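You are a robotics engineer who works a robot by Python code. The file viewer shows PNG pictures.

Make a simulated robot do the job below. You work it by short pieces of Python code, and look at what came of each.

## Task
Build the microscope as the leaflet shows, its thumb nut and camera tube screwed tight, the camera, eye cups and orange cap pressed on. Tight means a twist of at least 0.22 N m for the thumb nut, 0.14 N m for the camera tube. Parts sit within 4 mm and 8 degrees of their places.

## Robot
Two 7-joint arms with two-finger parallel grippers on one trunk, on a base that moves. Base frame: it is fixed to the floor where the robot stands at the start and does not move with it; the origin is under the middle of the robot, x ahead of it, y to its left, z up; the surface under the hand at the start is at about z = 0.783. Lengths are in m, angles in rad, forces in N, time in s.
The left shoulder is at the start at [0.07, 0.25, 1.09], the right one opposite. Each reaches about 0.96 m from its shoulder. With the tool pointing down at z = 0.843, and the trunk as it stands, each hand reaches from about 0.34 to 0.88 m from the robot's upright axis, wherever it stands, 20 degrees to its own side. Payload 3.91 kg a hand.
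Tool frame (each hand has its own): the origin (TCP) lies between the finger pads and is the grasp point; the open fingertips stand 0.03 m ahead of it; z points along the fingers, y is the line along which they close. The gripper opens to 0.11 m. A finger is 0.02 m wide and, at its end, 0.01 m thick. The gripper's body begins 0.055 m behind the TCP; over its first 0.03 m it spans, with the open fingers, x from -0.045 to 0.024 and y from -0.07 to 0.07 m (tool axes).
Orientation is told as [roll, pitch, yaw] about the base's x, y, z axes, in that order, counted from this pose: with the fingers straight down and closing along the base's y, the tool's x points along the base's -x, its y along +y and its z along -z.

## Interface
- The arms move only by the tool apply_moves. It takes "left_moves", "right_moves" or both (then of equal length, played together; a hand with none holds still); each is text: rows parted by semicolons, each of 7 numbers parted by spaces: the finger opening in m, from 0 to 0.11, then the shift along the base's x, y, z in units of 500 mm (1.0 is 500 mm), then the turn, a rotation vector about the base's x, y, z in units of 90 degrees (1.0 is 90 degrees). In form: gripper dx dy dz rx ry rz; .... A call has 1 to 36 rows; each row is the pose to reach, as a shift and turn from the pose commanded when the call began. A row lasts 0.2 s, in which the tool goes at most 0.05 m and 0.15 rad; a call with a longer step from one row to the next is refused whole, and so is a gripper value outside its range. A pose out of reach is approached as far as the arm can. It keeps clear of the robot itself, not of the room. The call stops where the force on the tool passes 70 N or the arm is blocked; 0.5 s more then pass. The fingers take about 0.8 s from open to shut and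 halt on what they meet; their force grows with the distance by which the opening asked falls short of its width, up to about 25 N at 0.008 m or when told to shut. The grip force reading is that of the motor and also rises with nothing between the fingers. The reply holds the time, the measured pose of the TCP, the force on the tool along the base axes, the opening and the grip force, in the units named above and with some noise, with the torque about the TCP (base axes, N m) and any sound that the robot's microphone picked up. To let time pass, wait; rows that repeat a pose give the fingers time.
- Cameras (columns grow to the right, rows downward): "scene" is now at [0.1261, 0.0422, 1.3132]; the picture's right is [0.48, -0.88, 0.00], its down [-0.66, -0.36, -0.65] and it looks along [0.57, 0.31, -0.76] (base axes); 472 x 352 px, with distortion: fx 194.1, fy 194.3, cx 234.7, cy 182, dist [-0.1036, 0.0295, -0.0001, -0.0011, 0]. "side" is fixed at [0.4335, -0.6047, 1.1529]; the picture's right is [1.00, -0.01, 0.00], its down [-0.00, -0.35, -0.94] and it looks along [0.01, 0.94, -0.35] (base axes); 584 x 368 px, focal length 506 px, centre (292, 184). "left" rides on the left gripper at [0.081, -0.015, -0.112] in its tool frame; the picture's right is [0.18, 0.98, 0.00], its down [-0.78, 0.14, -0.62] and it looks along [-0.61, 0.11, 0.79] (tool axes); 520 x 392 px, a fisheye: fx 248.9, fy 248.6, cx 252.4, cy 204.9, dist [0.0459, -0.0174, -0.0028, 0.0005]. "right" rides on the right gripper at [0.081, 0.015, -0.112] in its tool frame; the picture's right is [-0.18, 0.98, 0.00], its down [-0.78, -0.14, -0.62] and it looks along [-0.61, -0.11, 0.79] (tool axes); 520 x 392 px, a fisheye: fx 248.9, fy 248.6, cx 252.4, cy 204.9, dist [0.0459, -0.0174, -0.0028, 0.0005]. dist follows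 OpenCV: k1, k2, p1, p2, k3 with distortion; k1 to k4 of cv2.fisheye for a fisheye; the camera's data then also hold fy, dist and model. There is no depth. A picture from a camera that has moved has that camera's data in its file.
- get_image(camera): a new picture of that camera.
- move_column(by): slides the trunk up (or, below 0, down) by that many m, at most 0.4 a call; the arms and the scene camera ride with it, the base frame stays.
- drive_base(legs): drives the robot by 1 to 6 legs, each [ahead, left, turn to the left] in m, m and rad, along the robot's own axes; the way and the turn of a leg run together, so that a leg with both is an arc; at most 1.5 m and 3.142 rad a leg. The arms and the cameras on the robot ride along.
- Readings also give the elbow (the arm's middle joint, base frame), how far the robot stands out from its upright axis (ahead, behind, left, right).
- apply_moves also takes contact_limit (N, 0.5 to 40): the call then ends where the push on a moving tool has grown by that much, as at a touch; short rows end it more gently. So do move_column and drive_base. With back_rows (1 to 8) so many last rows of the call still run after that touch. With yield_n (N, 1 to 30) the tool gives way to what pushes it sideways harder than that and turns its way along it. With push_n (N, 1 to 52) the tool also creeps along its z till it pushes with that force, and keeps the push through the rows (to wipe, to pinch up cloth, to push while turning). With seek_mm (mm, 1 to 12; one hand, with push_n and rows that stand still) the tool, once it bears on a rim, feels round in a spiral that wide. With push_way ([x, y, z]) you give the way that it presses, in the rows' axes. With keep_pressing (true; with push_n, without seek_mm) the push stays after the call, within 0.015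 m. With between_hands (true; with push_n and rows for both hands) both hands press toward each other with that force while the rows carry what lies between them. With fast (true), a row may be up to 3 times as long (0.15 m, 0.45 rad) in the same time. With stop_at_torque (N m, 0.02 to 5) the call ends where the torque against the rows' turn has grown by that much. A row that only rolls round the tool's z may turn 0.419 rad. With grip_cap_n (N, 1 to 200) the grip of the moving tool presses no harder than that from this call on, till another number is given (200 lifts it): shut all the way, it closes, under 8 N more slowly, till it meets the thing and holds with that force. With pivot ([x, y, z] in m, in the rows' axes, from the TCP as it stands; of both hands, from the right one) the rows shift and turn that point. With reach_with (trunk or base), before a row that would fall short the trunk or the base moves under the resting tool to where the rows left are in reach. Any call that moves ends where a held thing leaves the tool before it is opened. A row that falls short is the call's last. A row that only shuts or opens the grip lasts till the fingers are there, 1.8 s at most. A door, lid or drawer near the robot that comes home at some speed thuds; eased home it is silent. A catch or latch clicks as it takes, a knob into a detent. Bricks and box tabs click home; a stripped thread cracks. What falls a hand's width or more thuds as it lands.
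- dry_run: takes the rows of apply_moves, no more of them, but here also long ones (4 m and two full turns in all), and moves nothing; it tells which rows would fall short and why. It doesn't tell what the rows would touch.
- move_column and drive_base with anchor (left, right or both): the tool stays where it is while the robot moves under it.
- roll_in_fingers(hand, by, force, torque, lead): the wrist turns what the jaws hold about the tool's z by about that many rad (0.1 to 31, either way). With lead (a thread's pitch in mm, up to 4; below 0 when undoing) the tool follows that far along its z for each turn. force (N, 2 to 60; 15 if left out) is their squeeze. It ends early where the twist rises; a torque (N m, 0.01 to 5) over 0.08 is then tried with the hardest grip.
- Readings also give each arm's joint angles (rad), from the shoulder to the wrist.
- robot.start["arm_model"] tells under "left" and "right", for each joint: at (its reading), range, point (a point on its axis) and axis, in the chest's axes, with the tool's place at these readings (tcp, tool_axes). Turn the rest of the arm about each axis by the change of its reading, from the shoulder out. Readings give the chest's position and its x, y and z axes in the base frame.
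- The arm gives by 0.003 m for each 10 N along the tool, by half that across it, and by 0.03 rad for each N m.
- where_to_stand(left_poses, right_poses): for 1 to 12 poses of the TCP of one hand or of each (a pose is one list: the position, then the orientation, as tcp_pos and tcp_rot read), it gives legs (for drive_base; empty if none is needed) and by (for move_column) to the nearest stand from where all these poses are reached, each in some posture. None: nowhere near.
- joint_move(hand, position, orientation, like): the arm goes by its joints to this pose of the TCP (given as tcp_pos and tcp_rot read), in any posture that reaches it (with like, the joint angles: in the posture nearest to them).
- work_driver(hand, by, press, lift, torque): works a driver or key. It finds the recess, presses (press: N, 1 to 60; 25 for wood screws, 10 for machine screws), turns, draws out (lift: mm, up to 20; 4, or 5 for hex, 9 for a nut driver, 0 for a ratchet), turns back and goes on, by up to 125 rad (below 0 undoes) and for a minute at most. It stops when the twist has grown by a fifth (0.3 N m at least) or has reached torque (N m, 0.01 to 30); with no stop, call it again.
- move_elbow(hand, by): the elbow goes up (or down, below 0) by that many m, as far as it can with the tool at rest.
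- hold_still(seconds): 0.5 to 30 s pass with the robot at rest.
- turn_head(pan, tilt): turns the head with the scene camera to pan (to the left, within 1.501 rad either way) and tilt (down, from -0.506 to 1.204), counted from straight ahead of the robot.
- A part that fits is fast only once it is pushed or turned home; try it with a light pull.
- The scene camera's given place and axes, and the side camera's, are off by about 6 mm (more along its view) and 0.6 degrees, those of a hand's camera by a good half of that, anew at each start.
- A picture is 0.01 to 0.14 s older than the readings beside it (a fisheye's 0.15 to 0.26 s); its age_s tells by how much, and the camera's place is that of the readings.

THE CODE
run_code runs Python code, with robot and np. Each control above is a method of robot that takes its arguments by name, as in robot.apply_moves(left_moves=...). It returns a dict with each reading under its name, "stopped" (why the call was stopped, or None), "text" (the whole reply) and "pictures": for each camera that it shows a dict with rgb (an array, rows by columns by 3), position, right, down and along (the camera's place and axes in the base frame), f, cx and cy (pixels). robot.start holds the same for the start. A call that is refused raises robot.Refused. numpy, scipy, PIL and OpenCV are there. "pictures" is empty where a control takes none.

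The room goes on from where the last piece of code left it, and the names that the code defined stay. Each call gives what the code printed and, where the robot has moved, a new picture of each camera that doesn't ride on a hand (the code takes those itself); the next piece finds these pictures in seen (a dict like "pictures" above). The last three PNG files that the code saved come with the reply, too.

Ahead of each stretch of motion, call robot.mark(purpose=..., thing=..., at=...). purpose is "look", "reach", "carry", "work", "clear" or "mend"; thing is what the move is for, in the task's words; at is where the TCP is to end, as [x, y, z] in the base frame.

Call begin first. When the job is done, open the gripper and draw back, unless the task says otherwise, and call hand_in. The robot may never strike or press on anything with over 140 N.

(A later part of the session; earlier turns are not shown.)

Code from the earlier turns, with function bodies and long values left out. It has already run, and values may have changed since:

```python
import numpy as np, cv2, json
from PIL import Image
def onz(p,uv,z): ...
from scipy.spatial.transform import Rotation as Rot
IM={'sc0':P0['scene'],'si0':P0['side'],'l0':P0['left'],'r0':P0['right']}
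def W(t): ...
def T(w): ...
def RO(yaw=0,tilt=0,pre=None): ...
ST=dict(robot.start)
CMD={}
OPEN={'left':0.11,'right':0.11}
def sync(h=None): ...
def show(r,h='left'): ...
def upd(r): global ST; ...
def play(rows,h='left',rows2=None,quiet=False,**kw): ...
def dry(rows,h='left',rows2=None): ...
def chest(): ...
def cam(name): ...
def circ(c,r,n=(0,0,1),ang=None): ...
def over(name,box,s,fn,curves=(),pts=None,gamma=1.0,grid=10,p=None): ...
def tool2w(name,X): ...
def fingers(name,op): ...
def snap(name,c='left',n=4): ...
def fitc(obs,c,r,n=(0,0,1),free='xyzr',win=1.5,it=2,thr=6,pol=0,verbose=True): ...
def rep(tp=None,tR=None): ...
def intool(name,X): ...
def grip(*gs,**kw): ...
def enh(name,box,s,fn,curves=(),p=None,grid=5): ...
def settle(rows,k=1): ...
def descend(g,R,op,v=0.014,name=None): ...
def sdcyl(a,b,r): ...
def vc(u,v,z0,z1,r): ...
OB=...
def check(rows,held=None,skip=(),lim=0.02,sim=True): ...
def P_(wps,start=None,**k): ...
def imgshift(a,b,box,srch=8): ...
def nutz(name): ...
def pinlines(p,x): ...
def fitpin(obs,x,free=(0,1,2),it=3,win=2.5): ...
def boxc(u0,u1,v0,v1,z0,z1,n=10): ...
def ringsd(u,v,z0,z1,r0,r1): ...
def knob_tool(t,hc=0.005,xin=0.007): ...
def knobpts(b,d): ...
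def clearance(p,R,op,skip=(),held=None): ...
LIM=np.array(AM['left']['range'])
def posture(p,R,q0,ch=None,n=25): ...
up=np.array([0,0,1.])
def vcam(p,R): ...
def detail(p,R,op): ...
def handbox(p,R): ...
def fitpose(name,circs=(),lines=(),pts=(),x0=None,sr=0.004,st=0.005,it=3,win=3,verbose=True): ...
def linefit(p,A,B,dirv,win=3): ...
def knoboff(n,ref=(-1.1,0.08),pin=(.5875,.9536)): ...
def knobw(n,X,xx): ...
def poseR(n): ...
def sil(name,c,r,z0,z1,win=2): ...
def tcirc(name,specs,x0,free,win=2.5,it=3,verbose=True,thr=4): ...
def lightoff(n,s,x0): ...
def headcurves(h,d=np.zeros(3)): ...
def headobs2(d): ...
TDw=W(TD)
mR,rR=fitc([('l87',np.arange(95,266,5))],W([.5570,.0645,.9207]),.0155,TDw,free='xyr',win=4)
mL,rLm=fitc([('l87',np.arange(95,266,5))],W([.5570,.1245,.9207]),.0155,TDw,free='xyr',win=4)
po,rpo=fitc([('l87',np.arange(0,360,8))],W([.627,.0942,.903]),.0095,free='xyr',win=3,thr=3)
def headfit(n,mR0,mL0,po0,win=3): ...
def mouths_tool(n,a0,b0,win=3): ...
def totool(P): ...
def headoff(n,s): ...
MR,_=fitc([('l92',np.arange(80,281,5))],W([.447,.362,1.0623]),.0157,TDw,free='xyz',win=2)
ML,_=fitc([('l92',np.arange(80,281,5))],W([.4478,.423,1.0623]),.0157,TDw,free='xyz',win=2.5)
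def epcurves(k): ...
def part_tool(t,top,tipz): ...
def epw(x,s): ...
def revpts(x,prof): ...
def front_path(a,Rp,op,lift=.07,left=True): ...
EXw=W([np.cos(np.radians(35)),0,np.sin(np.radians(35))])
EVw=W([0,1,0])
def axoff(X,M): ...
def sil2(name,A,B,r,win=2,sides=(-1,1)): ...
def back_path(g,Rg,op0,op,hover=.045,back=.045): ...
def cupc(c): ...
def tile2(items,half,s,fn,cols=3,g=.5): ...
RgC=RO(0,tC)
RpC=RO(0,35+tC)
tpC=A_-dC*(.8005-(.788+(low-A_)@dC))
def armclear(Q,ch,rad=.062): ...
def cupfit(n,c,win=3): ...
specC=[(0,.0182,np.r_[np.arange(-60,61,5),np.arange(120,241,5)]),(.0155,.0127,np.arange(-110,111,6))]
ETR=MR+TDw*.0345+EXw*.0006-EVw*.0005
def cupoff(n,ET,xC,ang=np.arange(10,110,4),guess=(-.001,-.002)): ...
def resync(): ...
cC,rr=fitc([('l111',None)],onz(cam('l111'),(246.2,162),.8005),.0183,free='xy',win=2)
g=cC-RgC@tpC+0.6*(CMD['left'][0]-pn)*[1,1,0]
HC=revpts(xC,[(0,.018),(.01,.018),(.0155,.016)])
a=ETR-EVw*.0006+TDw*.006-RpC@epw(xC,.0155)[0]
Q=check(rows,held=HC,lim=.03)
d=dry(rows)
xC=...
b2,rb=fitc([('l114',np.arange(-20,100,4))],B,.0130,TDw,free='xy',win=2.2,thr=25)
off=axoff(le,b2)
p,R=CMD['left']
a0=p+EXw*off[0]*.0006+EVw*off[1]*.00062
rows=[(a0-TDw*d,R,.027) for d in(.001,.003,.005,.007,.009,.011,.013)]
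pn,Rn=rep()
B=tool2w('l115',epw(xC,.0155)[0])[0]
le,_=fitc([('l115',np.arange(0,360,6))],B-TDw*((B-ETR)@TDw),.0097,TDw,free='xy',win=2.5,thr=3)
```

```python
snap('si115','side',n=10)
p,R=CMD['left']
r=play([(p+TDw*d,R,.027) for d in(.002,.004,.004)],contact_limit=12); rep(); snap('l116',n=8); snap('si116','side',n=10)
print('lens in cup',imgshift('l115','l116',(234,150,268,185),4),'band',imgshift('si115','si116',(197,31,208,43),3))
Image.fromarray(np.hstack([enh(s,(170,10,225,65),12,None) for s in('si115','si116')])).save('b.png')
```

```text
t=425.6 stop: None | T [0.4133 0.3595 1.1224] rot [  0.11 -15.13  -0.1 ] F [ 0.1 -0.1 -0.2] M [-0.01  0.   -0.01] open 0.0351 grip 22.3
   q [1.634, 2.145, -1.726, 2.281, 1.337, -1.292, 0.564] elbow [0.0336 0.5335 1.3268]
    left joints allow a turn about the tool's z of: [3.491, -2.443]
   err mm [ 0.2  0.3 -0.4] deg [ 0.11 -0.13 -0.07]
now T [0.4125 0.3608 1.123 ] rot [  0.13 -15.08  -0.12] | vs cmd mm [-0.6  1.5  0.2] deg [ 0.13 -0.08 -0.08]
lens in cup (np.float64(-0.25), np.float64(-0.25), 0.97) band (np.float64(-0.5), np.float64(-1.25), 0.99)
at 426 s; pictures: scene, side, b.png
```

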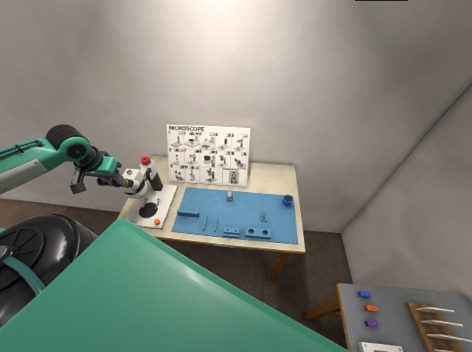

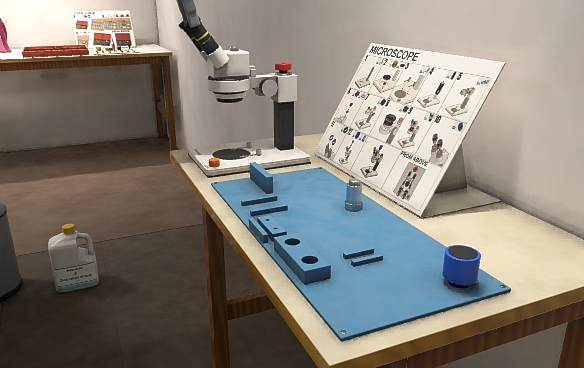

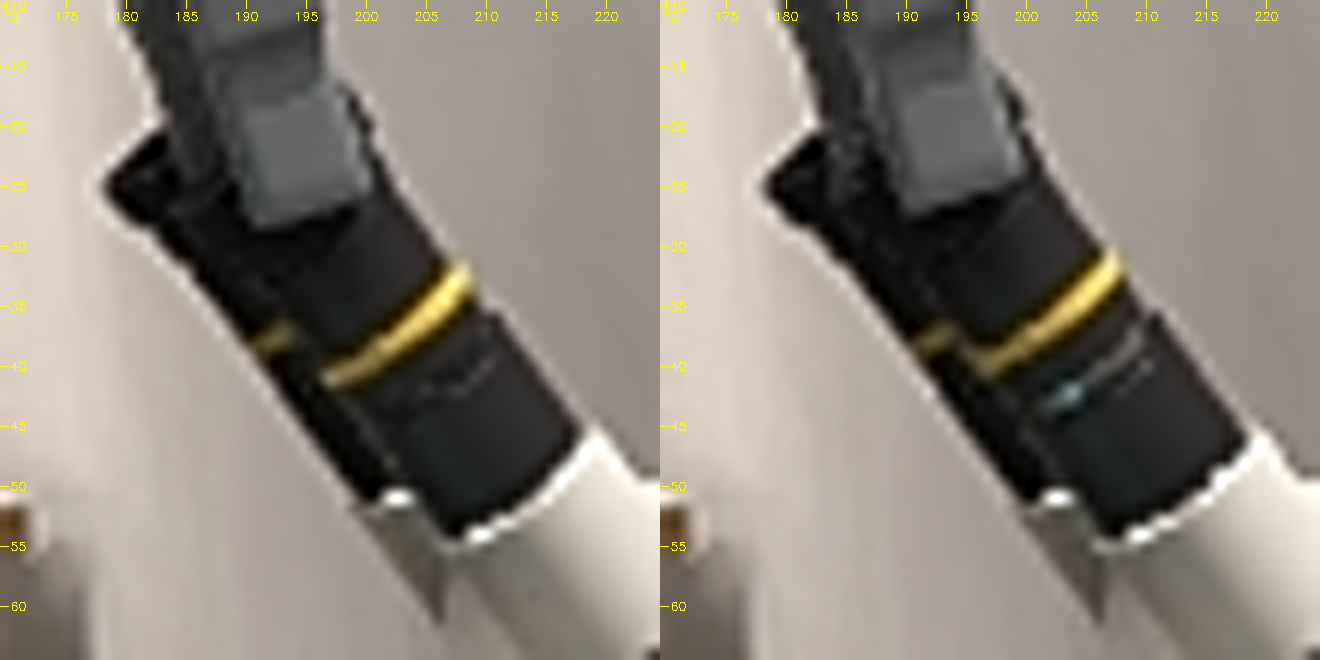

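```python
p,R=CMD['left']
play([(p-TDw*d,R,.027) for d in(.003,.0055,.0055)])
OB['cupRm']=[sdcyl(T(MR+TDw*.029),T(MR+TDw*.045),.018)]
t1,rt1=fitc([('l78',None),('l87',None),('l88',None)],W([.6135,.011,.841]),.0095,free='xyzr',win=2.5,thr=4)
t2,rt2=fitc([('l78',np.arange(20,200,8)),('l87',np.arange(180,360,8))],t1-up*.008,.0138,free='xyzr',win=2.5,thr=4)
TB=T(t1)
cs=[circ(t1,rt1),circ(t2,rt2),circ(W([*TB[:2],.797]),.015),circ(W([*TB[:2],.785]),.015)]
tile2([(n,W([*TB[:2],.82]),cs) for n in('l78','l79','l87','l88','si116','l111')],36,7,'a.png',g=.9)
print(sil('si116',t1,.0138,.803,.828),sil('si116',t1,.015,.787,.795))
```

```text
t=426.3 stop: None | T [0.4125 0.3594 1.1207] rot [  0.23 -15.18  -0.1 ] F [-1.8  1.1  6.6] M [ 0.   -0.02  0.02] open 0.0351 grip 22.5
   q [1.63, 2.136, -1.735, 2.276, 1.328, -1.279, 0.567] elbow [0.0386 0.5348 1.3304]
    left joints allow a turn about the tool's z of: [3.491, -2.443]
   err mm [-3.7  0.2  2.5] deg [ 0.22 -0.18 -0.04]
fit [0.6154 0.013  0.8396] r 0.0093 n [43, 38, 38] med 0.39
fit [0.6151 0.0143 0.8315] r 0.0128 n [17, 23] med 0.12
([np.float64(0.41), np.float64(0.32)], 'mid 0.36', 'r 13.75', array([ 0.8556, -0.5177,  0.    ])) ([np.float64(-0.3), np.float64(2.05)], 'mid 0.87', 'r 16.18', array([ 0.8556, -0.5177,  0.    ]))
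at 426 s; pictures: scene, side, a.png
```

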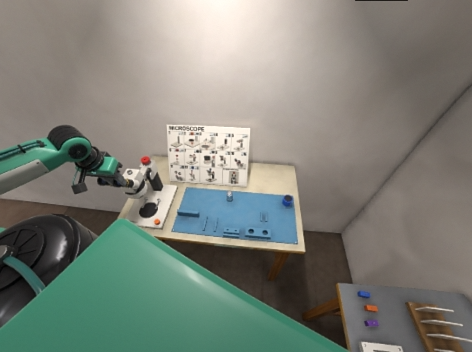

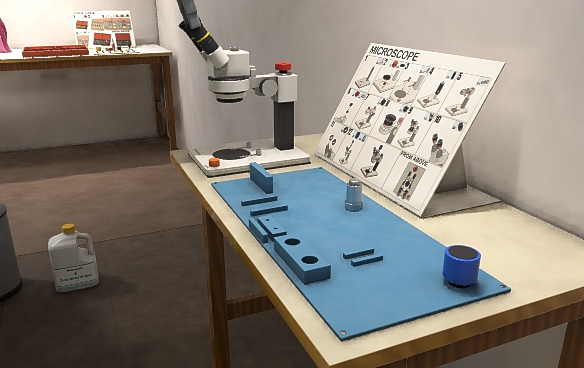

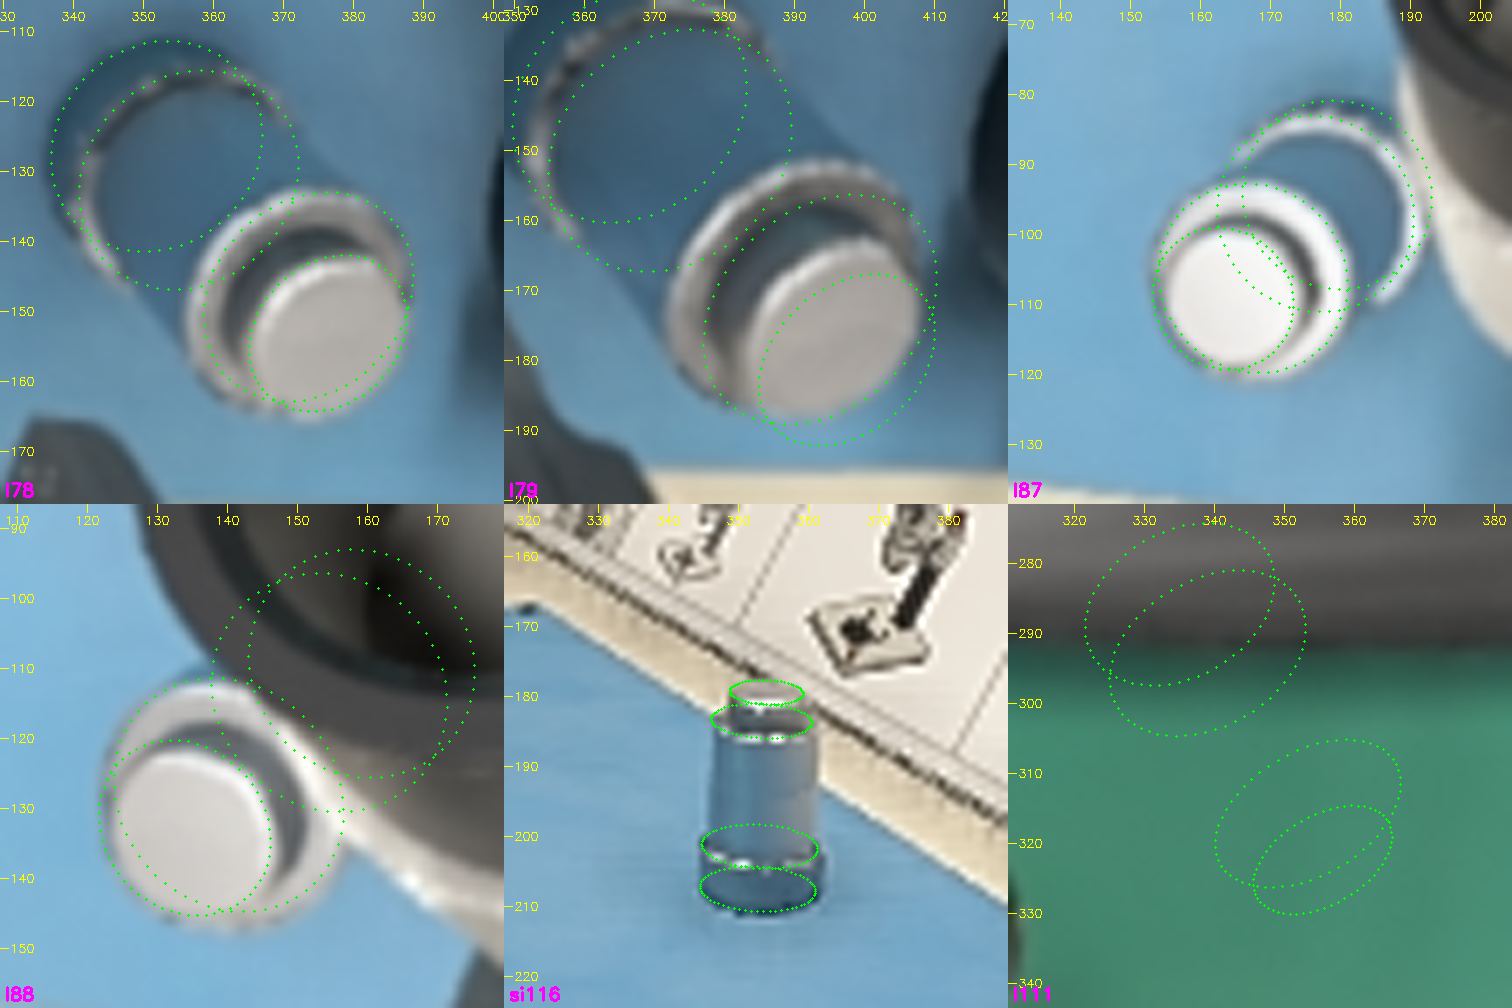

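```python
RT0=RO(0); gT=W([.615,.0125,.8345]); OB['tube']=[vc(.615,.0125,.785,.8315,.0138),vc(.615,.0125,.785,.797,.0153),vc(.615,.0125,.83,.84,.0095)]
p0,R0c=CMD['left']; CMD['left']=(p0+W([-.0012,.0005,0]),R0c)
rows=back_path(gT,RT0,.046,.042,hover=.048,back=.038)
p0,R0c=CMD['left']; Q=check([(p0,R0c,.046)]+rows+P_([(gT,RT0,.04)],start=rows[-1]),lim=.03); print(armclear(Q,chest())); d=dry(rows)
if 'every row is in reach' in d['text'] and np.minimum(Q-LIM[:,0],LIM[:,1]-Q).min()>0.08:
    robot.mark(purpose="clear",thing="second eye cup",at=[float(k) for k in p0+TDw*.038])
    grip(.046)
    robot.mark(purpose="reach",thing="camera tube",at=[float(k) for k in gT])
    play(rows); rep(); snap('l117',n=6)
    t1,rt1=fitc([('l117',None)],W([.615,.0125,.840]),.0094,free='xyr',win=3,thr=4)
    over('l117',(170,70,350,230),5,'a.png',[circ(t1,rt1),circ(t1-up*.0085,.0138),circ(t1-up*.043,.0152),circ(t1-up*.055,.0152)]+fingers('l117',ST['left_opening']))
    snap('si117','side',n=10); enh('si117',(165,5,305,115),8,'b.png')
```

```text
26 rows; near: {'fing-epLm': (15.7, 0), 'fing-epRm': (6.2, 0), 'fing-cupLm': (8.0, 0), 'fing-cupRm': (2.7, 0), 'fing-tube': (6.3, 25), 'fing-table': (19.0, 25)}
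  q end [ 1.15  0.77 -1.77  1.31  1.38 -1.02  1.02] min margin [1.34 0.4  0.8  0.19 1.36 0.49 1.87]
(0.076, 'cups', 25)
20 rows: every row is in reach
t=427.8 stop: None | T [0.4145 0.3613 1.1205] rot [  0.11 -14.73  -0.15] F [-0.9  0.  -0.1] M [-0.    0.02  0.02] open 0.0461 grip 0.0
   q [1.628, 2.136, -1.728, 2.272, 1.34, -1.286, 0.562] elbow [0.0387 0.5355 1.331 ]
    left_mean force: [0.17, -0.07, 0.05] / right_mean force: [0.4, 0.19, 0.22] / left joints allow a turn about the tool's z of: [3.491, -2.443]
   err mm [-0.4  1.5  2.3] deg [ 0.11  0.27 -0.12]
t=432.1 stop: None | T [0.6144 0.0112 0.8829] rot [0.06 0.06 0.19] F [-0.1  0.4  0. ] M [-0.01  0.    0.01] open 0.0421 grip 0.1
   q [1.22, 0.829, -1.759, 1.433, 1.377, -1.103, 1.079] elbow [0.4381 0.2938 1.2474]
    left joints allow a turn about the tool's z of: [4.014, -1.92]
   err mm [-0.6 -1.3  0.4] deg [0.06 0.06 0.19]
now T [0.6161 0.011  0.8819] rot [0.04 0.09 0.26] | vs cmd mm [ 1.1 -1.5 -0.6] deg [0.04 0.09 0.26]
fit [0.6158 0.0106 0.84  ] r 0.0096 n [45] med 0.37
at 432 s; pictures: scene, side, a.png, b.png
```

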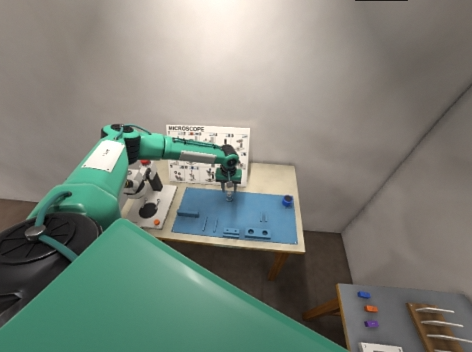

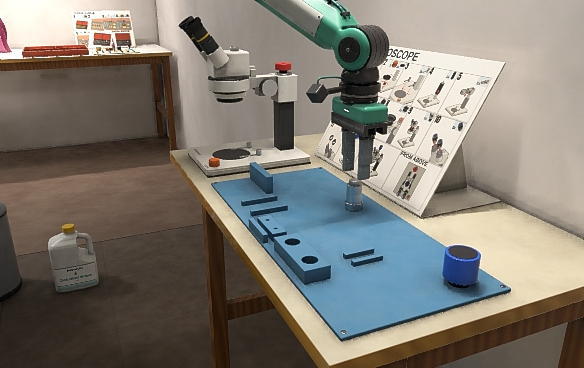

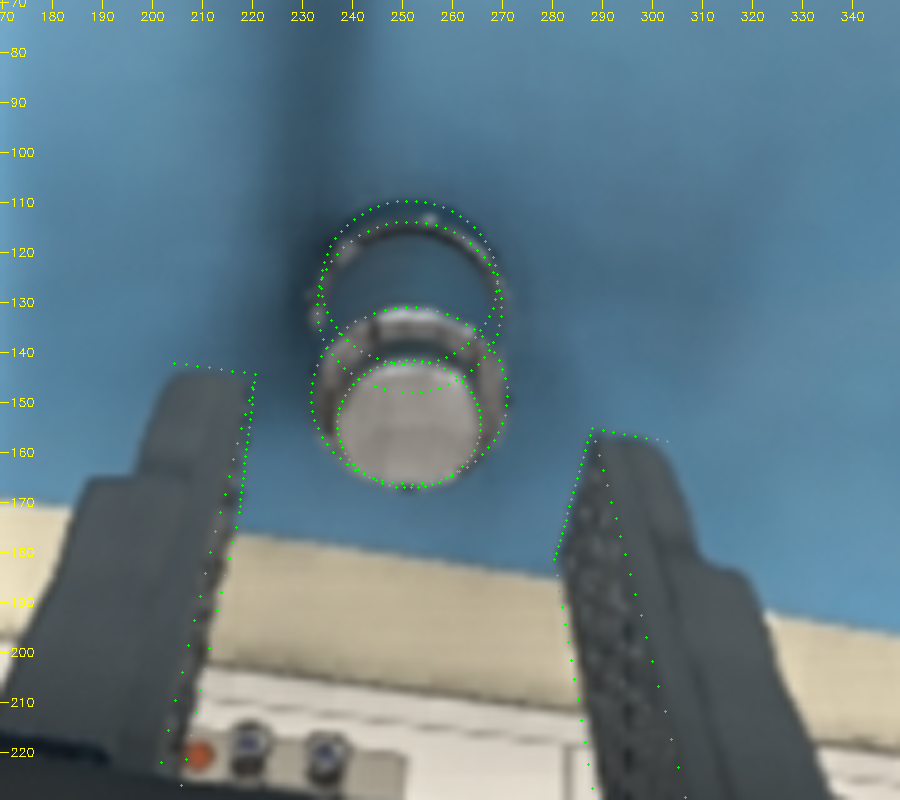

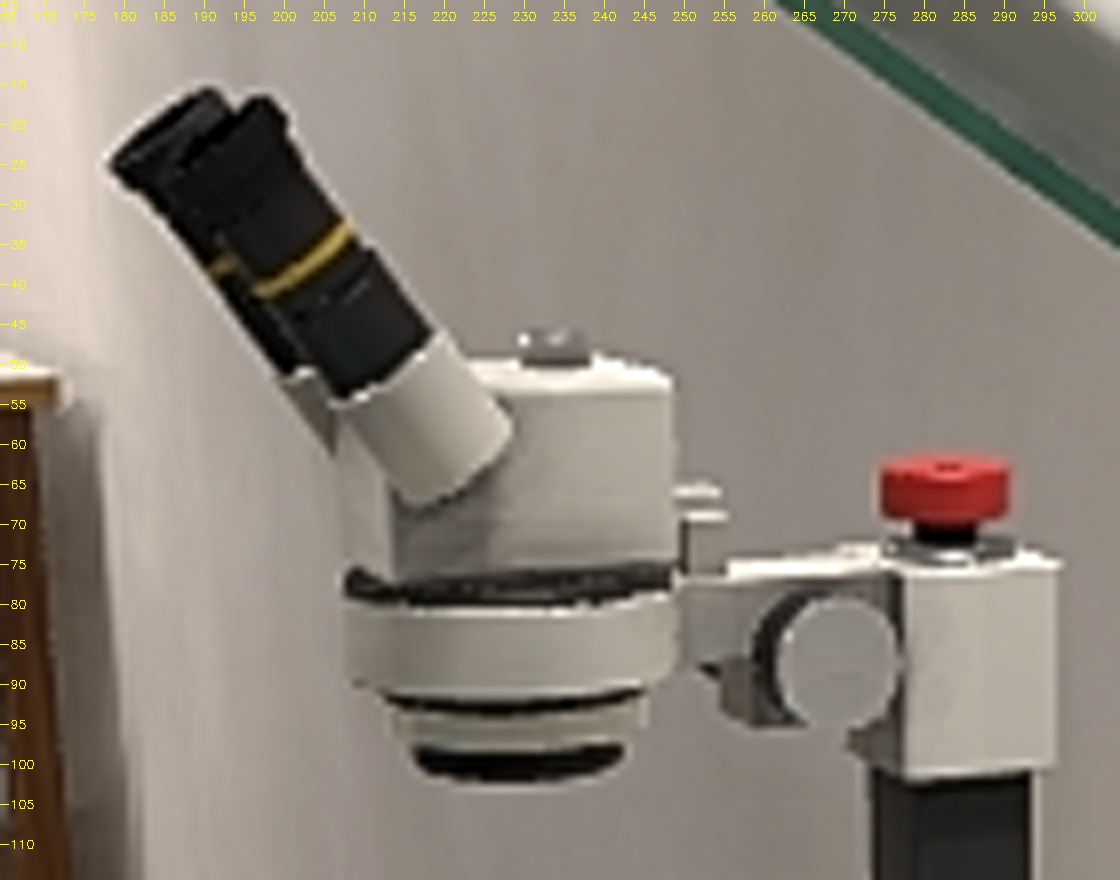

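```python
pn,_=IM['l117']['tcp']; g=t1*[1,1,0]+up*.8345+0.6*(CMD['left'][0]-pn)*[1,1,0]
descend(g,RT0,.039,v=.016,name='l118')
specT=[(0,.0096,np.arange(0,360,8)),(.0085,.0138,np.arange(110,251,6)),(.043,.0152,np.arange(140,221,6))]
z=IM['l118']['tcp'][0][2]-.840
xT=tcirc('l118',specT,[0,0,z,0,0],[0,1],win=3)
over('l118',(170,90,350,230),5,'a.png',[tool2w('l118',circ(epw(xT,s)[0],r,-epw(xT,0)[1])) for s,r,_ in specT]+fingers('l118',ST['left_opening']));
```

```text
t=433.8 stop: None | T [0.6146 0.0094 0.834 ] rot [-0.11  0.11  0.13] F [ 0.4  0.5 -0.5] M [ 0.01 -0.04  0.03] open 0.0392 grip 0.0
   q [1.154, 0.773, -1.777, 1.333, 1.368, -1.023, 1.051] elbow [0.4355 0.2754 1.2212]
    left joints allow a turn about the tool's z of: [4.014, -1.92]
   err mm [-0.5 -2.1 -0.5] deg [-0.11  0.11  0.13]
now T [0.6151 0.0103 0.8348] rot [-0.05  0.02  0.17] | vs cmd mm [-0.  -1.2  0.3] deg [-0.05  0.02  0.17]
l118 [-0.73  1.27 -5.24] tilt deg [0. 0.] [(43, -0.11), (23, -0.01), (14, 0.46)]
at 434 s; pictures: scene, side, a.png
```

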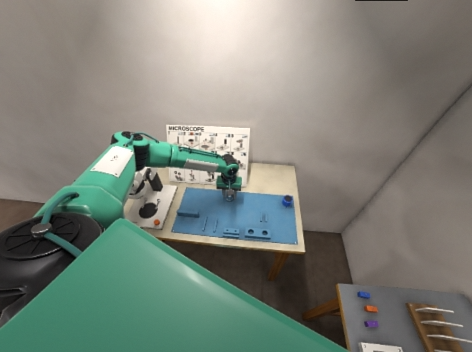

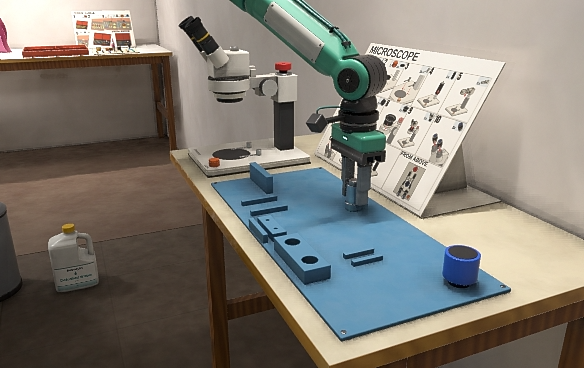

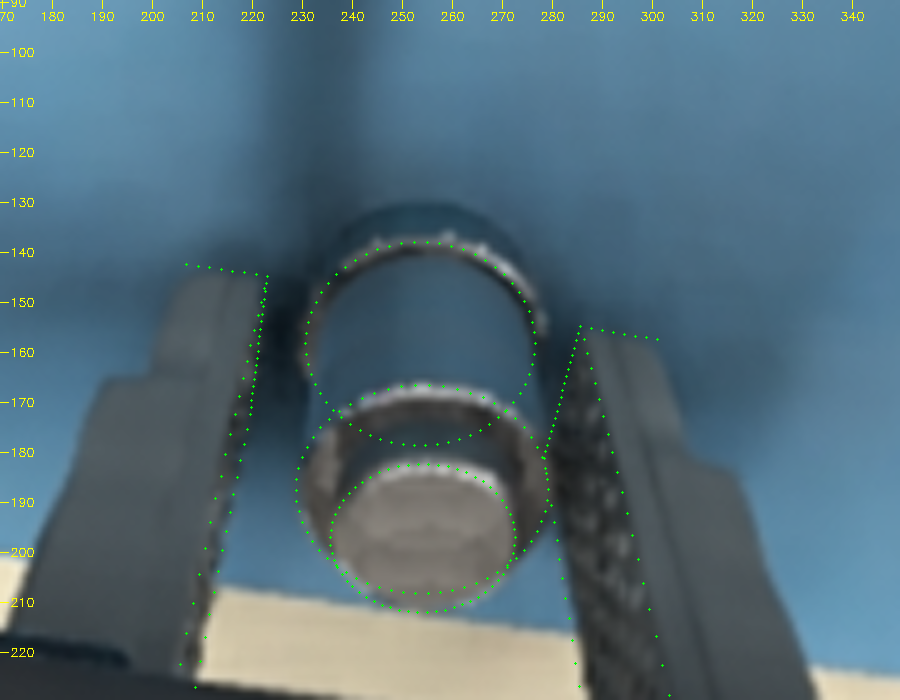

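```python
p,R=CMD['left']; p=p+W([.0005,.001,0])
play([(p,R,.032),(p,R,.021)]); snap('l119',n=8); rep()
xT=tcirc('l119',specT,[0,0,-.0055,0,0],[0,1],win=2.5)
HT=revpts(xT,[(0,.0096),(.009,.0138),(.025,.0138),(.043,.0153),(.055,.0153)]); OB.pop('tube',None)
PORT=W([.5195,.3916,1.0435]); a=PORT+up*.007-RT0@epw(xT,.055)[0]
p0,R0c=CMD['left']
wps=[(p0+up*.09,R0c,.021),(W([.56,.24,1.125]),RT0,.021),(a+up*.028,RT0,.021),(a,RT0,.021)]
rows=settle(P_(wps,blend=[.05,.1,.025],slow0=(.008,.011)))
Q=check(rows,held=HT,lim=.04); print(armclear(Q,chest())); d=dry(rows)
if 'every row is in reach' in d['text'] and .026<ST['left_opening']<.030:
    robot.mark(purpose="carry",thing="camera tube",at=[float(k) for k in a-up*.01])
    play(rows); rep(); snap('l120',n=8); snap('si120','side',n=12)
    xT=tcirc('l120',specT,xT,[0,1],win=2)
    cs=[circ(PORT,.0092),circ(PORT-up*.010,.0095)]+[tool2w('l120',circ(epw(xT,s)[0],r)) for s,r in((0,.0096),(.055,.0152))]
    over('l120',(170,60,350,230),5,'a.png',cs); enh('si120',(205,5,265,65),16,'b.png')
```

```text
t=434.5 stop: None | T [0.6163 0.0122 0.8334] rot [0.   0.11 0.13] F [-0.2 -0.4  0.8] M [ 0.01 -0.03  0.03] open 0.027 grip 17.4
   q [1.154, 0.775, -1.775, 1.333, 1.37, -1.025, 1.047] elbow [0.4368 0.2757 1.2218]
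    left joints allow a turn about the tool's z of: [4.014, -1.92]
   err mm [ 0.7 -0.3 -1.1] deg [-0.    0.11  0.13]
now T [0.6163 0.0125 0.8348] rot [-0.05  0.16  0.18] | vs cmd mm [0.7 0.  0.3] deg [-0.05  0.16  0.18]
l119 [ 0.92 -0.25 -5.5 ] tilt deg [0. 0.] [(43, -0.02), (21, 0.69), (14, -0.19)]
19 rows; near: {'fing-table': (20.7, 0), 'held-table': (1.2, 0), 'held-head': (7.8, 17), 'fing-head': (26.7, 17)}
  q end [ 1.49  1.78 -1.66  1.8   1.55 -1.41  0.41] min margin [1.44 0.78 0.79 0.64 1.3  0.52 1.93]
(0.078, 'cups', 0)
19 rows: every row is in reach
t=438.5 stop: None | T [0.52   0.393  1.1001] rot [0.   0.11 0.13] F [-0.5  0.3 -0.9] M [0.06 0.03 0.02] open 0.0271 grip 15.4
   q [1.566, 1.787, -1.712, 1.812, 1.538, -1.428, 0.428] elbow [0.1768 0.5277 1.3452]
    left joints allow a turn about the tool's z of: [3.316, -2.443]
   err mm [-0.4  1.2  0.1] deg [-0.    0.11  0.13]
now T [0.5201 0.3942 1.1001] rot [0.   0.1  0.23] | vs cmd mm [-0.3  2.4  0.1] deg [0.   0.1  0.23]
l120 [ 0.23 -0.28 -5.5 ] tilt deg [0. 0.] [(42, 0.19), (22, 0.79), (14, 0.02)]
at 439 s; pictures: scene, side, a.png, b.png
```

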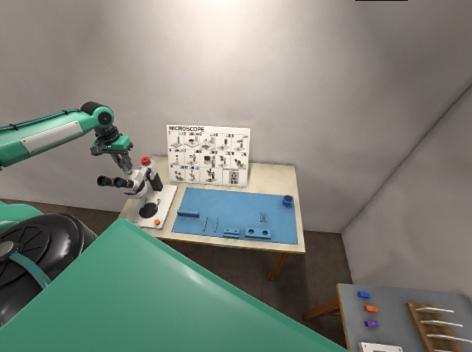

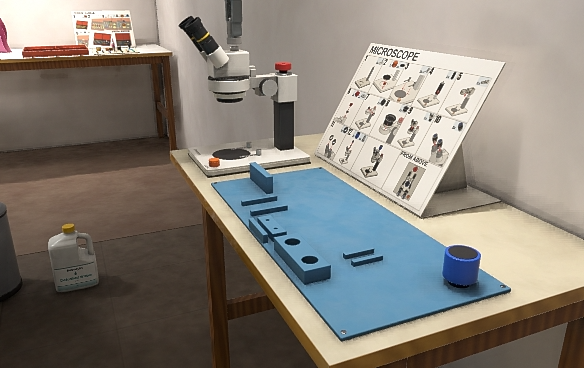

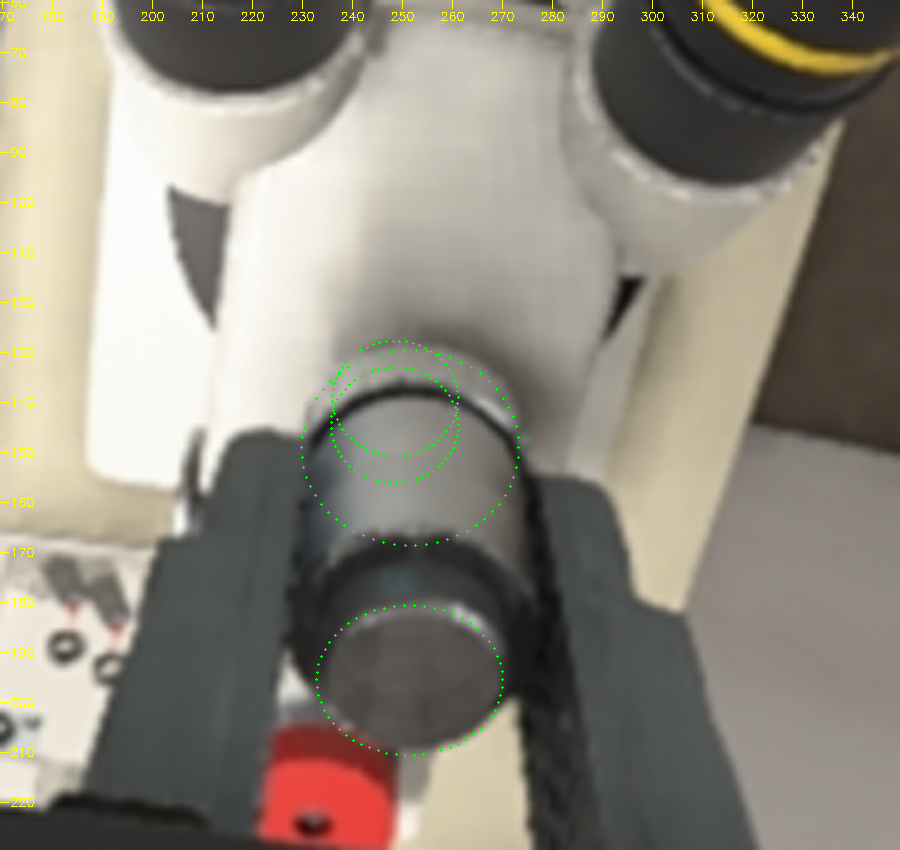

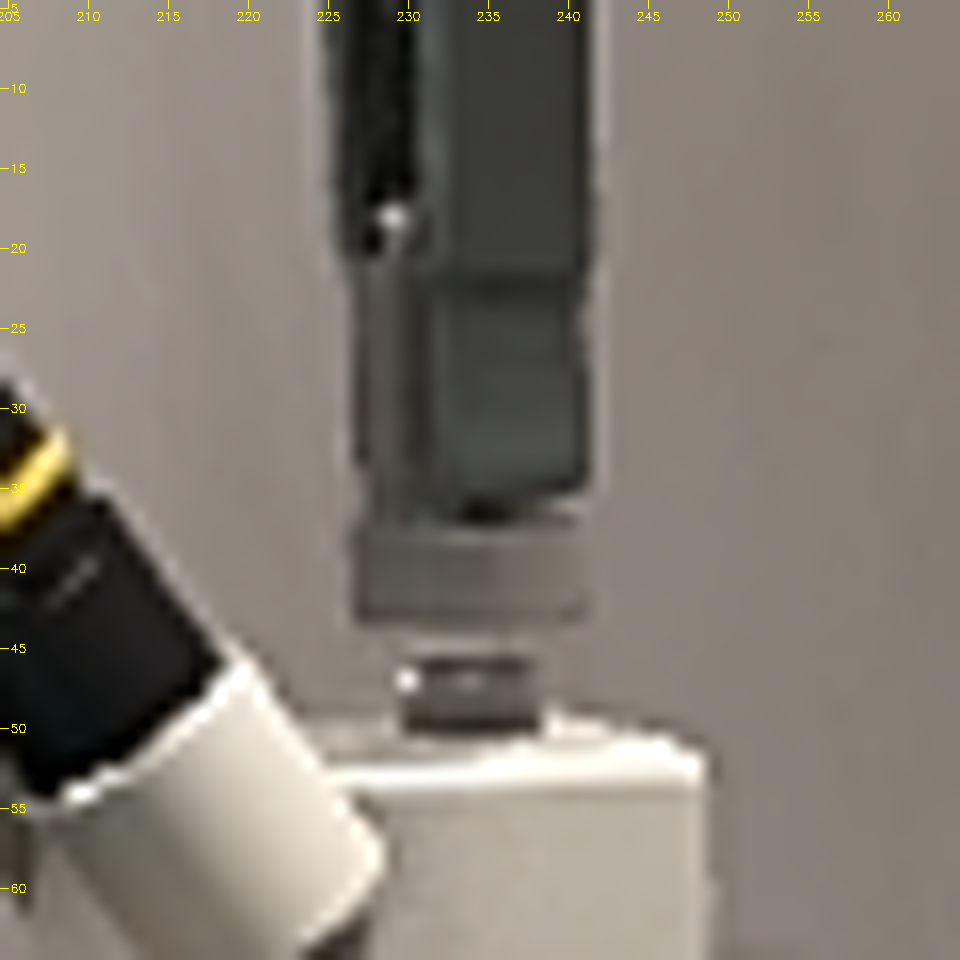

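```python
def sleeves(n,mR_,mL_):
    a,_=fitc([(n,np.arange(-55,56,4))],mR_-TDw*.025,.0157,TDw,free='xy',win=2.5,thr=20,verbose=False); b,_=fitc([(n,np.arange(-70,41,4))],mL_-TDw*.025,.0157,TDw,free='xy',win=2.5,thr=20,verbose=False); return a,b
a0,b0=sleeves('l87',mR,mL); print('l87',T(a0),T(b0),'port - mid',T(po-(a0+b0)/2))
def portest(n):
    a1,b1=sleeves(n,MR+W([.001,-.0005,0]),ML+W([.001,0,0])); p=cam(n)
    e=[linefit(p,W([.498,v,1.0325]),W([.514,v,1.0325]),EVw,3)[0]*.001+v for v in(.3635,.4195)]
    yaw=np.arctan2(-(T(b1-a1)[0]),T(b1-a1)[1]); P=(a1+b1)/2+Rot.from_euler('z',yaw).apply(po-(a0+b0)/2)
    print(n,T(a1),T(b1),'yaw %.1f'%np.degrees(yaw),'port',T(P),'box mid v %.4f'%np.mean(e),'width %.4f'%(e[1]-e[0])); return P,np.mean(e)
P,vm=portest('l120'); B=tool2w('l120',epw(xT,.055)[0])[0]; print('tube bottom',T(B))
print('collar',sil('si120',PORT,.0155,1.051,1.060),'port',sil('si120',PORT,.0095,1.035,1.041),sil('si117',PORT,.0095,1.035,1.041))
```

```text
l87 [0.5707 0.0645 0.8998] [0.5706 0.1259 0.8997] port - mid [ 0.0572 -0.      0.0033]
l120 [0.4617 0.3613 1.0414] [0.4618 0.423  1.0415] yaw -0.0 port [0.5189 0.3921 1.0447] box mid v 0.3918 width 0.0569
tube bottom [0.5198 0.394  1.0506]
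collar ([np.float64(-0.88), np.float64(0.08)], 'mid -0.40', 'r 15.98', array([ 0.9542, -0.2991,  0.    ])) port ([np.float64(-0.76), np.float64(-0.63)], 'mid -0.70', 'r 9.56', array([ 0.9542, -0.2991,  0.    ])) ([np.float64(-0.18), np.float64(-0.54)], 'mid -0.36', 'r 9.32', array([ 0.9542, -0.2991,  0.    ]))
at 439 s; pictures: none, as the robot has not moved
```

```python
p,R=CMD['left']; a0=p+W([-.0005,-.0013,0])
rows=[(a0-up*d,R,.019) for d in(.001,.003,.005,.007,.009,.011,.013,.015)]
r=play(rows,contact_limit=3.5); pn,Rn=rep(); snap('l121',n=8); snap('si121','side',n=12)
xT=tcirc('l121',specT,xT,[0,1],win=2)
P,vm=portest('l121'); B=tool2w('l121',epw(xT,.055)[0])[0]; print('tube bottom',T(B))
print('collar',sil('si121',PORT,.0155,B[2]+.001,B[2]+.010))
enh('si121',(205,5,265,65),16,'b.png');
```

```text
t=440.6 stop: stopped in row 8 (left hand): the force on the tool changed by as much as was asked; the commanded pose now lies on the row's line, as far along as the tool got | T [0.5211 0.3908 1.0881] rot [0.   0.11 0.13] F [-1.  -0.1  0.1] M [ 0.05 -0.03  0.02] open 0.0271 grip 24.9
   q [1.548, 1.78, -1.73, 1.81, 1.532, -1.395, 0.433] elbow [0.1778 0.5264 1.3428]
    left joints allow a turn about the tool's z of: [3.316, -2.443] / stopped in row 8 (left hand): the force on the tool changed by as much as was asked; the commanded pose now lies on the row's line, as far along as the tool got
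   err mm [1.2 0.3 3.1] deg [-0.    0.11  0.13]
now T [0.5208 0.3914 1.0877] rot [0.07 0.06 0.18] | vs cmd mm [-0.3  0.6 -0.4] deg [ 0.07 -0.05  0.05]
l121 [-0.  -0.6 -5.5] tilt deg [0. 0.] [(40, -0.1), (23, 0.3), (14, -0.13)]
l121 [0.4628 0.3608 1.0421] [0.4628 0.4221 1.0422] yaw -0.0 port [0.5452 0.2283 0.9453] box mid v 0.3910 width 0.0566
tube bottom [0.5208 0.3909 1.0382]
collar ([np.float64(-1.4), np.float64(-0.65)], 'mid -1.02', 'r 15.88', array([ 0.9542, -0.2991,  0.    ]))
at 441 s; pictures: scene, side, b.png
```

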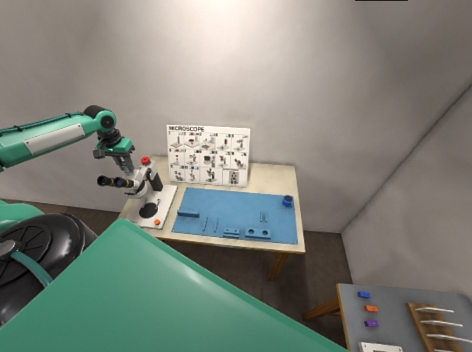

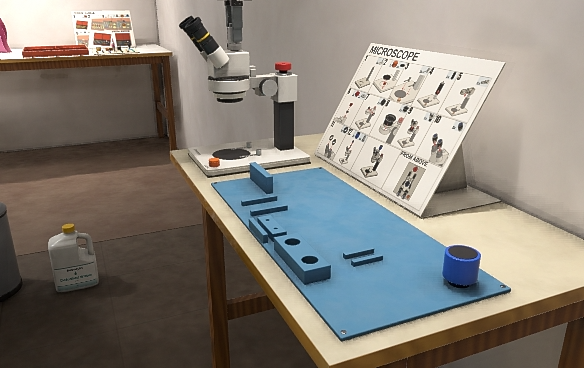

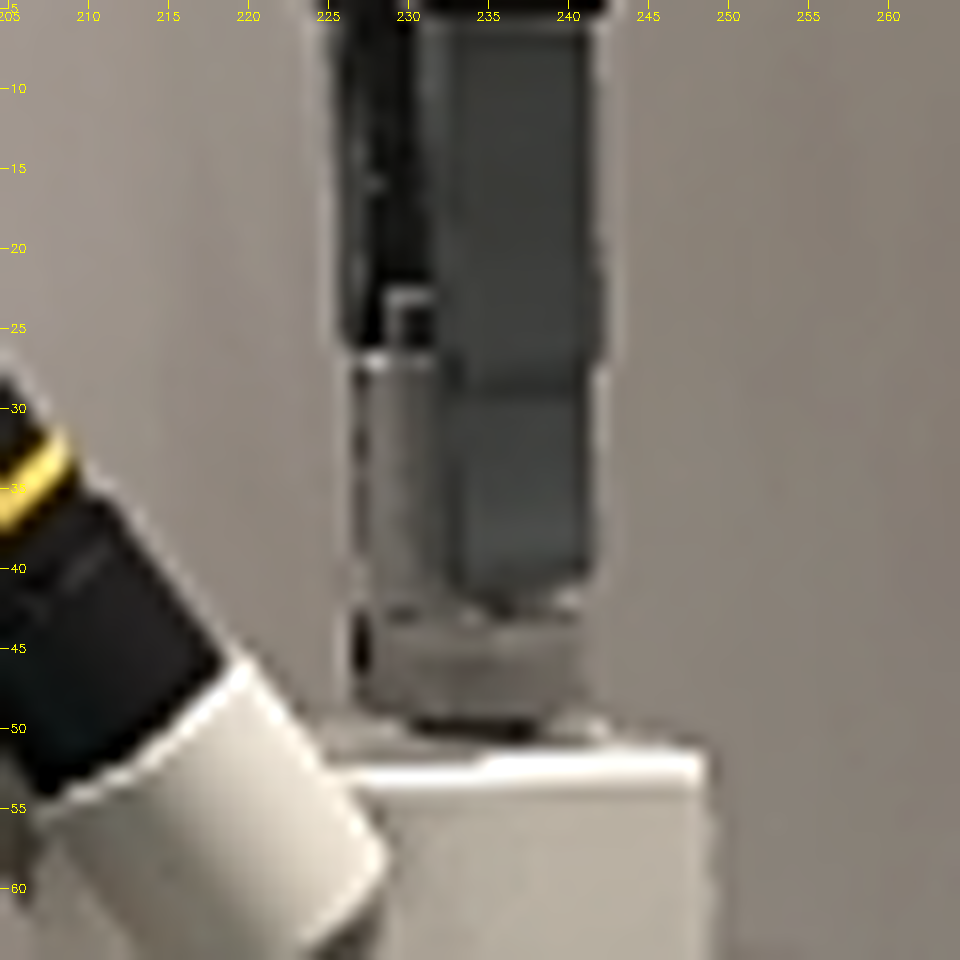

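```python
p,R=CMD['left']
robot.mark(purpose="work",thing="camera tube",at=[float(k) for k in p-up*.004])
play([(p-up*.001,R,.019)])
r=upd(robot.roll_in_fingers(hand='left',by=15,force=15,torque=0.2,lead=1.5)); show(r); sync('left'); OPEN['left']=r['left_opening']
snap('l122',n=8); snap('si122','side',n=12); rep()
enh('si122',(205,5,265,65),16,'b.png'); over('l122',(150,60,370,240),5,'a.png');
```

```text
t=441.0 stop: None | T [0.5211 0.3908 1.0881] rot [0.   0.11 0.13] F [-1.5 -0.2  2.6] M [-0.03 -0.02 -0.03] open 0.0271 grip 24.9
   q [1.548, 1.78, -1.73, 1.81, 1.532, -1.393, 0.433] elbow [0.1778 0.5264 1.3428]
    left joints allow a turn about the tool's z of: [3.316, -2.443]
   err mm [0. 0. 1.] deg [0. 0. 0.]
t=486.5 stop: None | T [0.5188 0.3903 1.0857] rot [  -0.52    0.92 -139.5 ] F [-0.2 -0.4 -0.2] M [-0.02  0.03  0.03] open 0.042 grip 0.1
   q [0.579, 1.838, -0.99, 1.826, 1.682, -1.136, -1.993] elbow [0.1986 0.5101 1.4298]
    left_mean force: [-0.11, -0.23, -0.36] / right_mean force: [0.09, -0.02, -0.01] / fingers rolled: 14.992 / strokes: 6
now T [0.5188 0.391  1.0859] rot [  -0.49    0.98 -139.41] | vs cmd mm [0.1 0.7 0.2] deg [ 0.02 -0.07  0.09]
at 487 s; pictures: scene, side, b.png, a.png
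```

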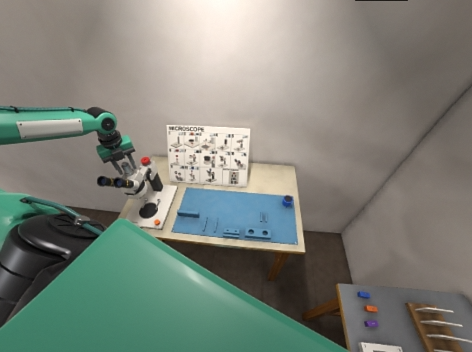

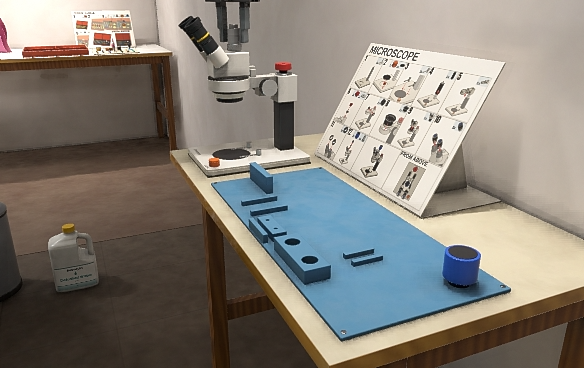

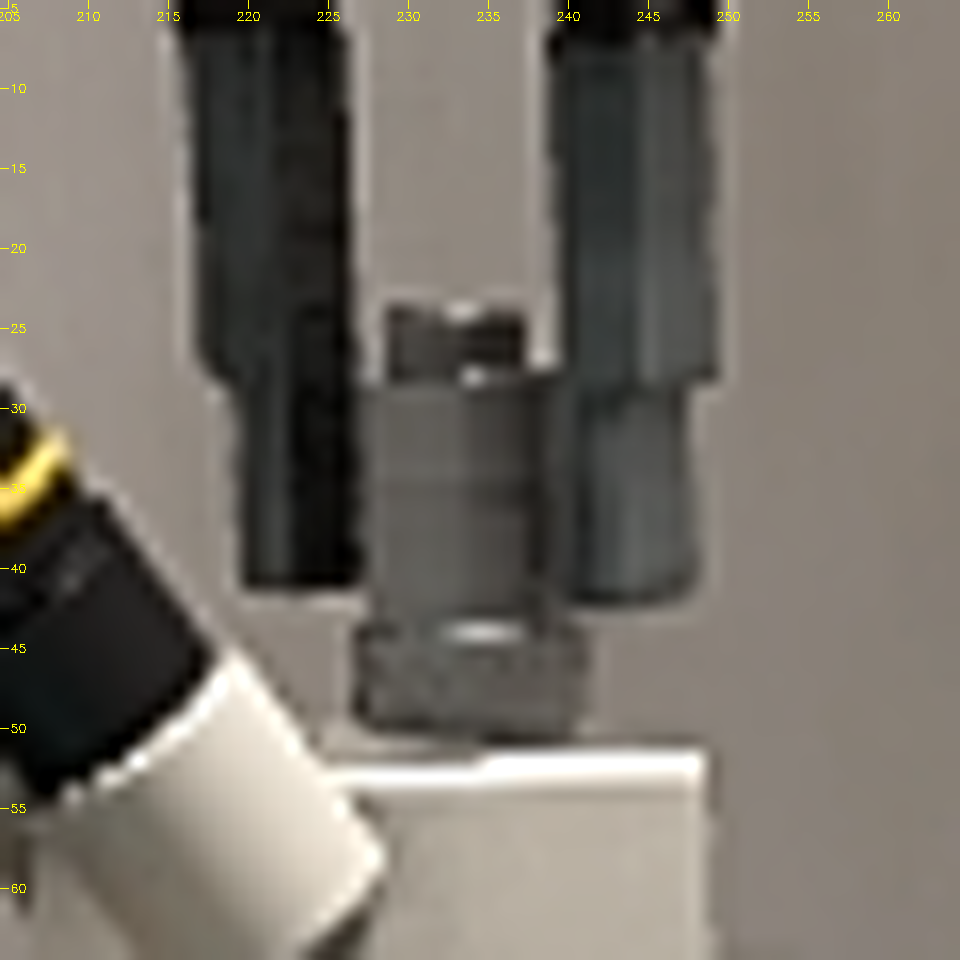

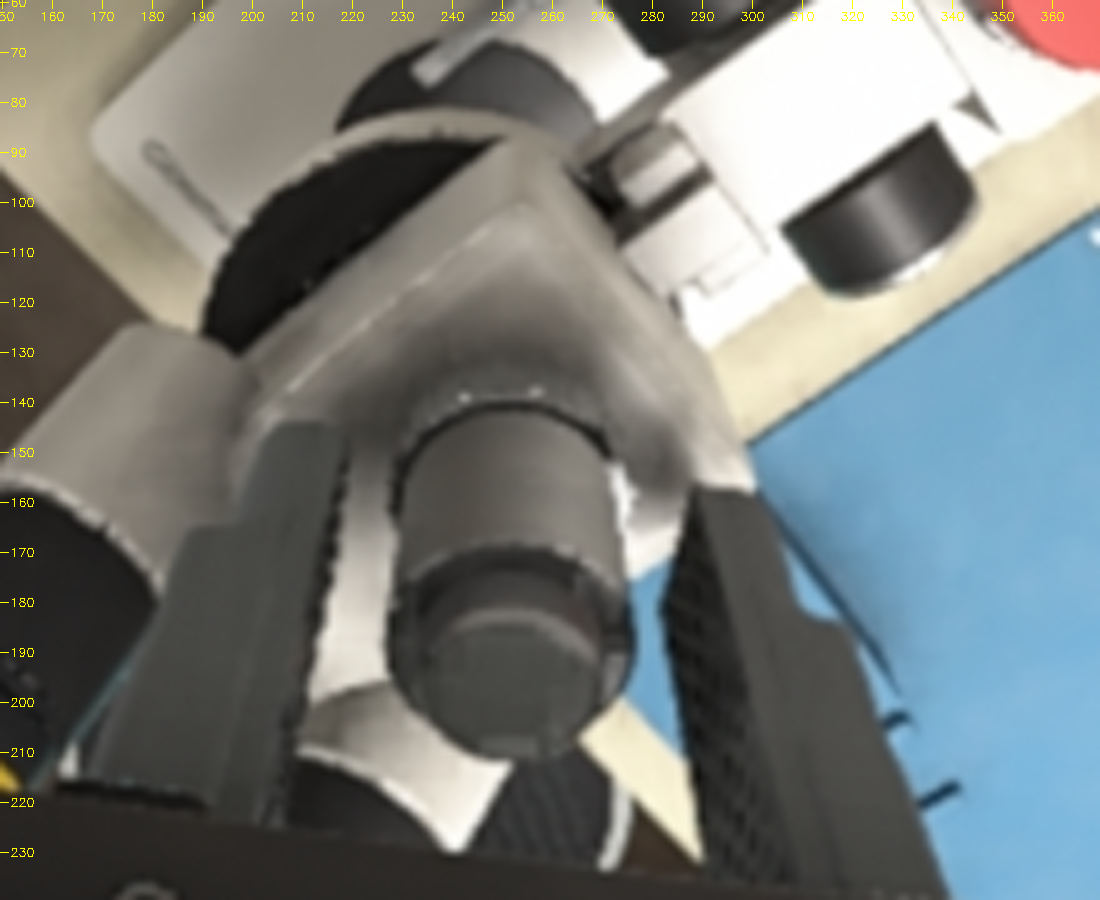

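```python
r=upd(robot.roll_in_fingers(hand='left',by=19,force=15,torque=0.2,lead=1.0)); show(r); sync('left'); OPEN['left']=r['left_opening']
snap('l123',n=8); snap('si123','side',n=12); rep()
enh('si123',(205,5,265,65),16,'b.png'); over('l123',(150,60,370,240),5,'a.png');
```

```text
t=514.9 stop: the twist at the wrist rose to the torque asked for | T [0.5172 0.3908 1.0845] rot [ 0.11  0.   -0.96] F [ 0.1 -0.5 -0.2] M [ 0.01 -0.02 -0.02] open 0.042 grip 0.0
   q [0.443, 1.866, -0.901, 1.817, 1.744, -1.089, 0.398] elbow [0.2055 0.5066 1.446 ]
    left_mean force: [0.02, 0.19, 0.09] / right_mean force: [0.21, 0.13, -0.04] / fingers rolled: 3.735 / strokes: 4 / stopped: the twist at the wrist rose to the torque asked for
now T [0.5175 0.3919 1.0859] rot [ 0.1   0.   -0.81] | vs cmd mm [0.3 1.1 1.4] deg [-0.02  0.    0.15]
at 515 s; pictures: scene, side, b.png, a.png
```

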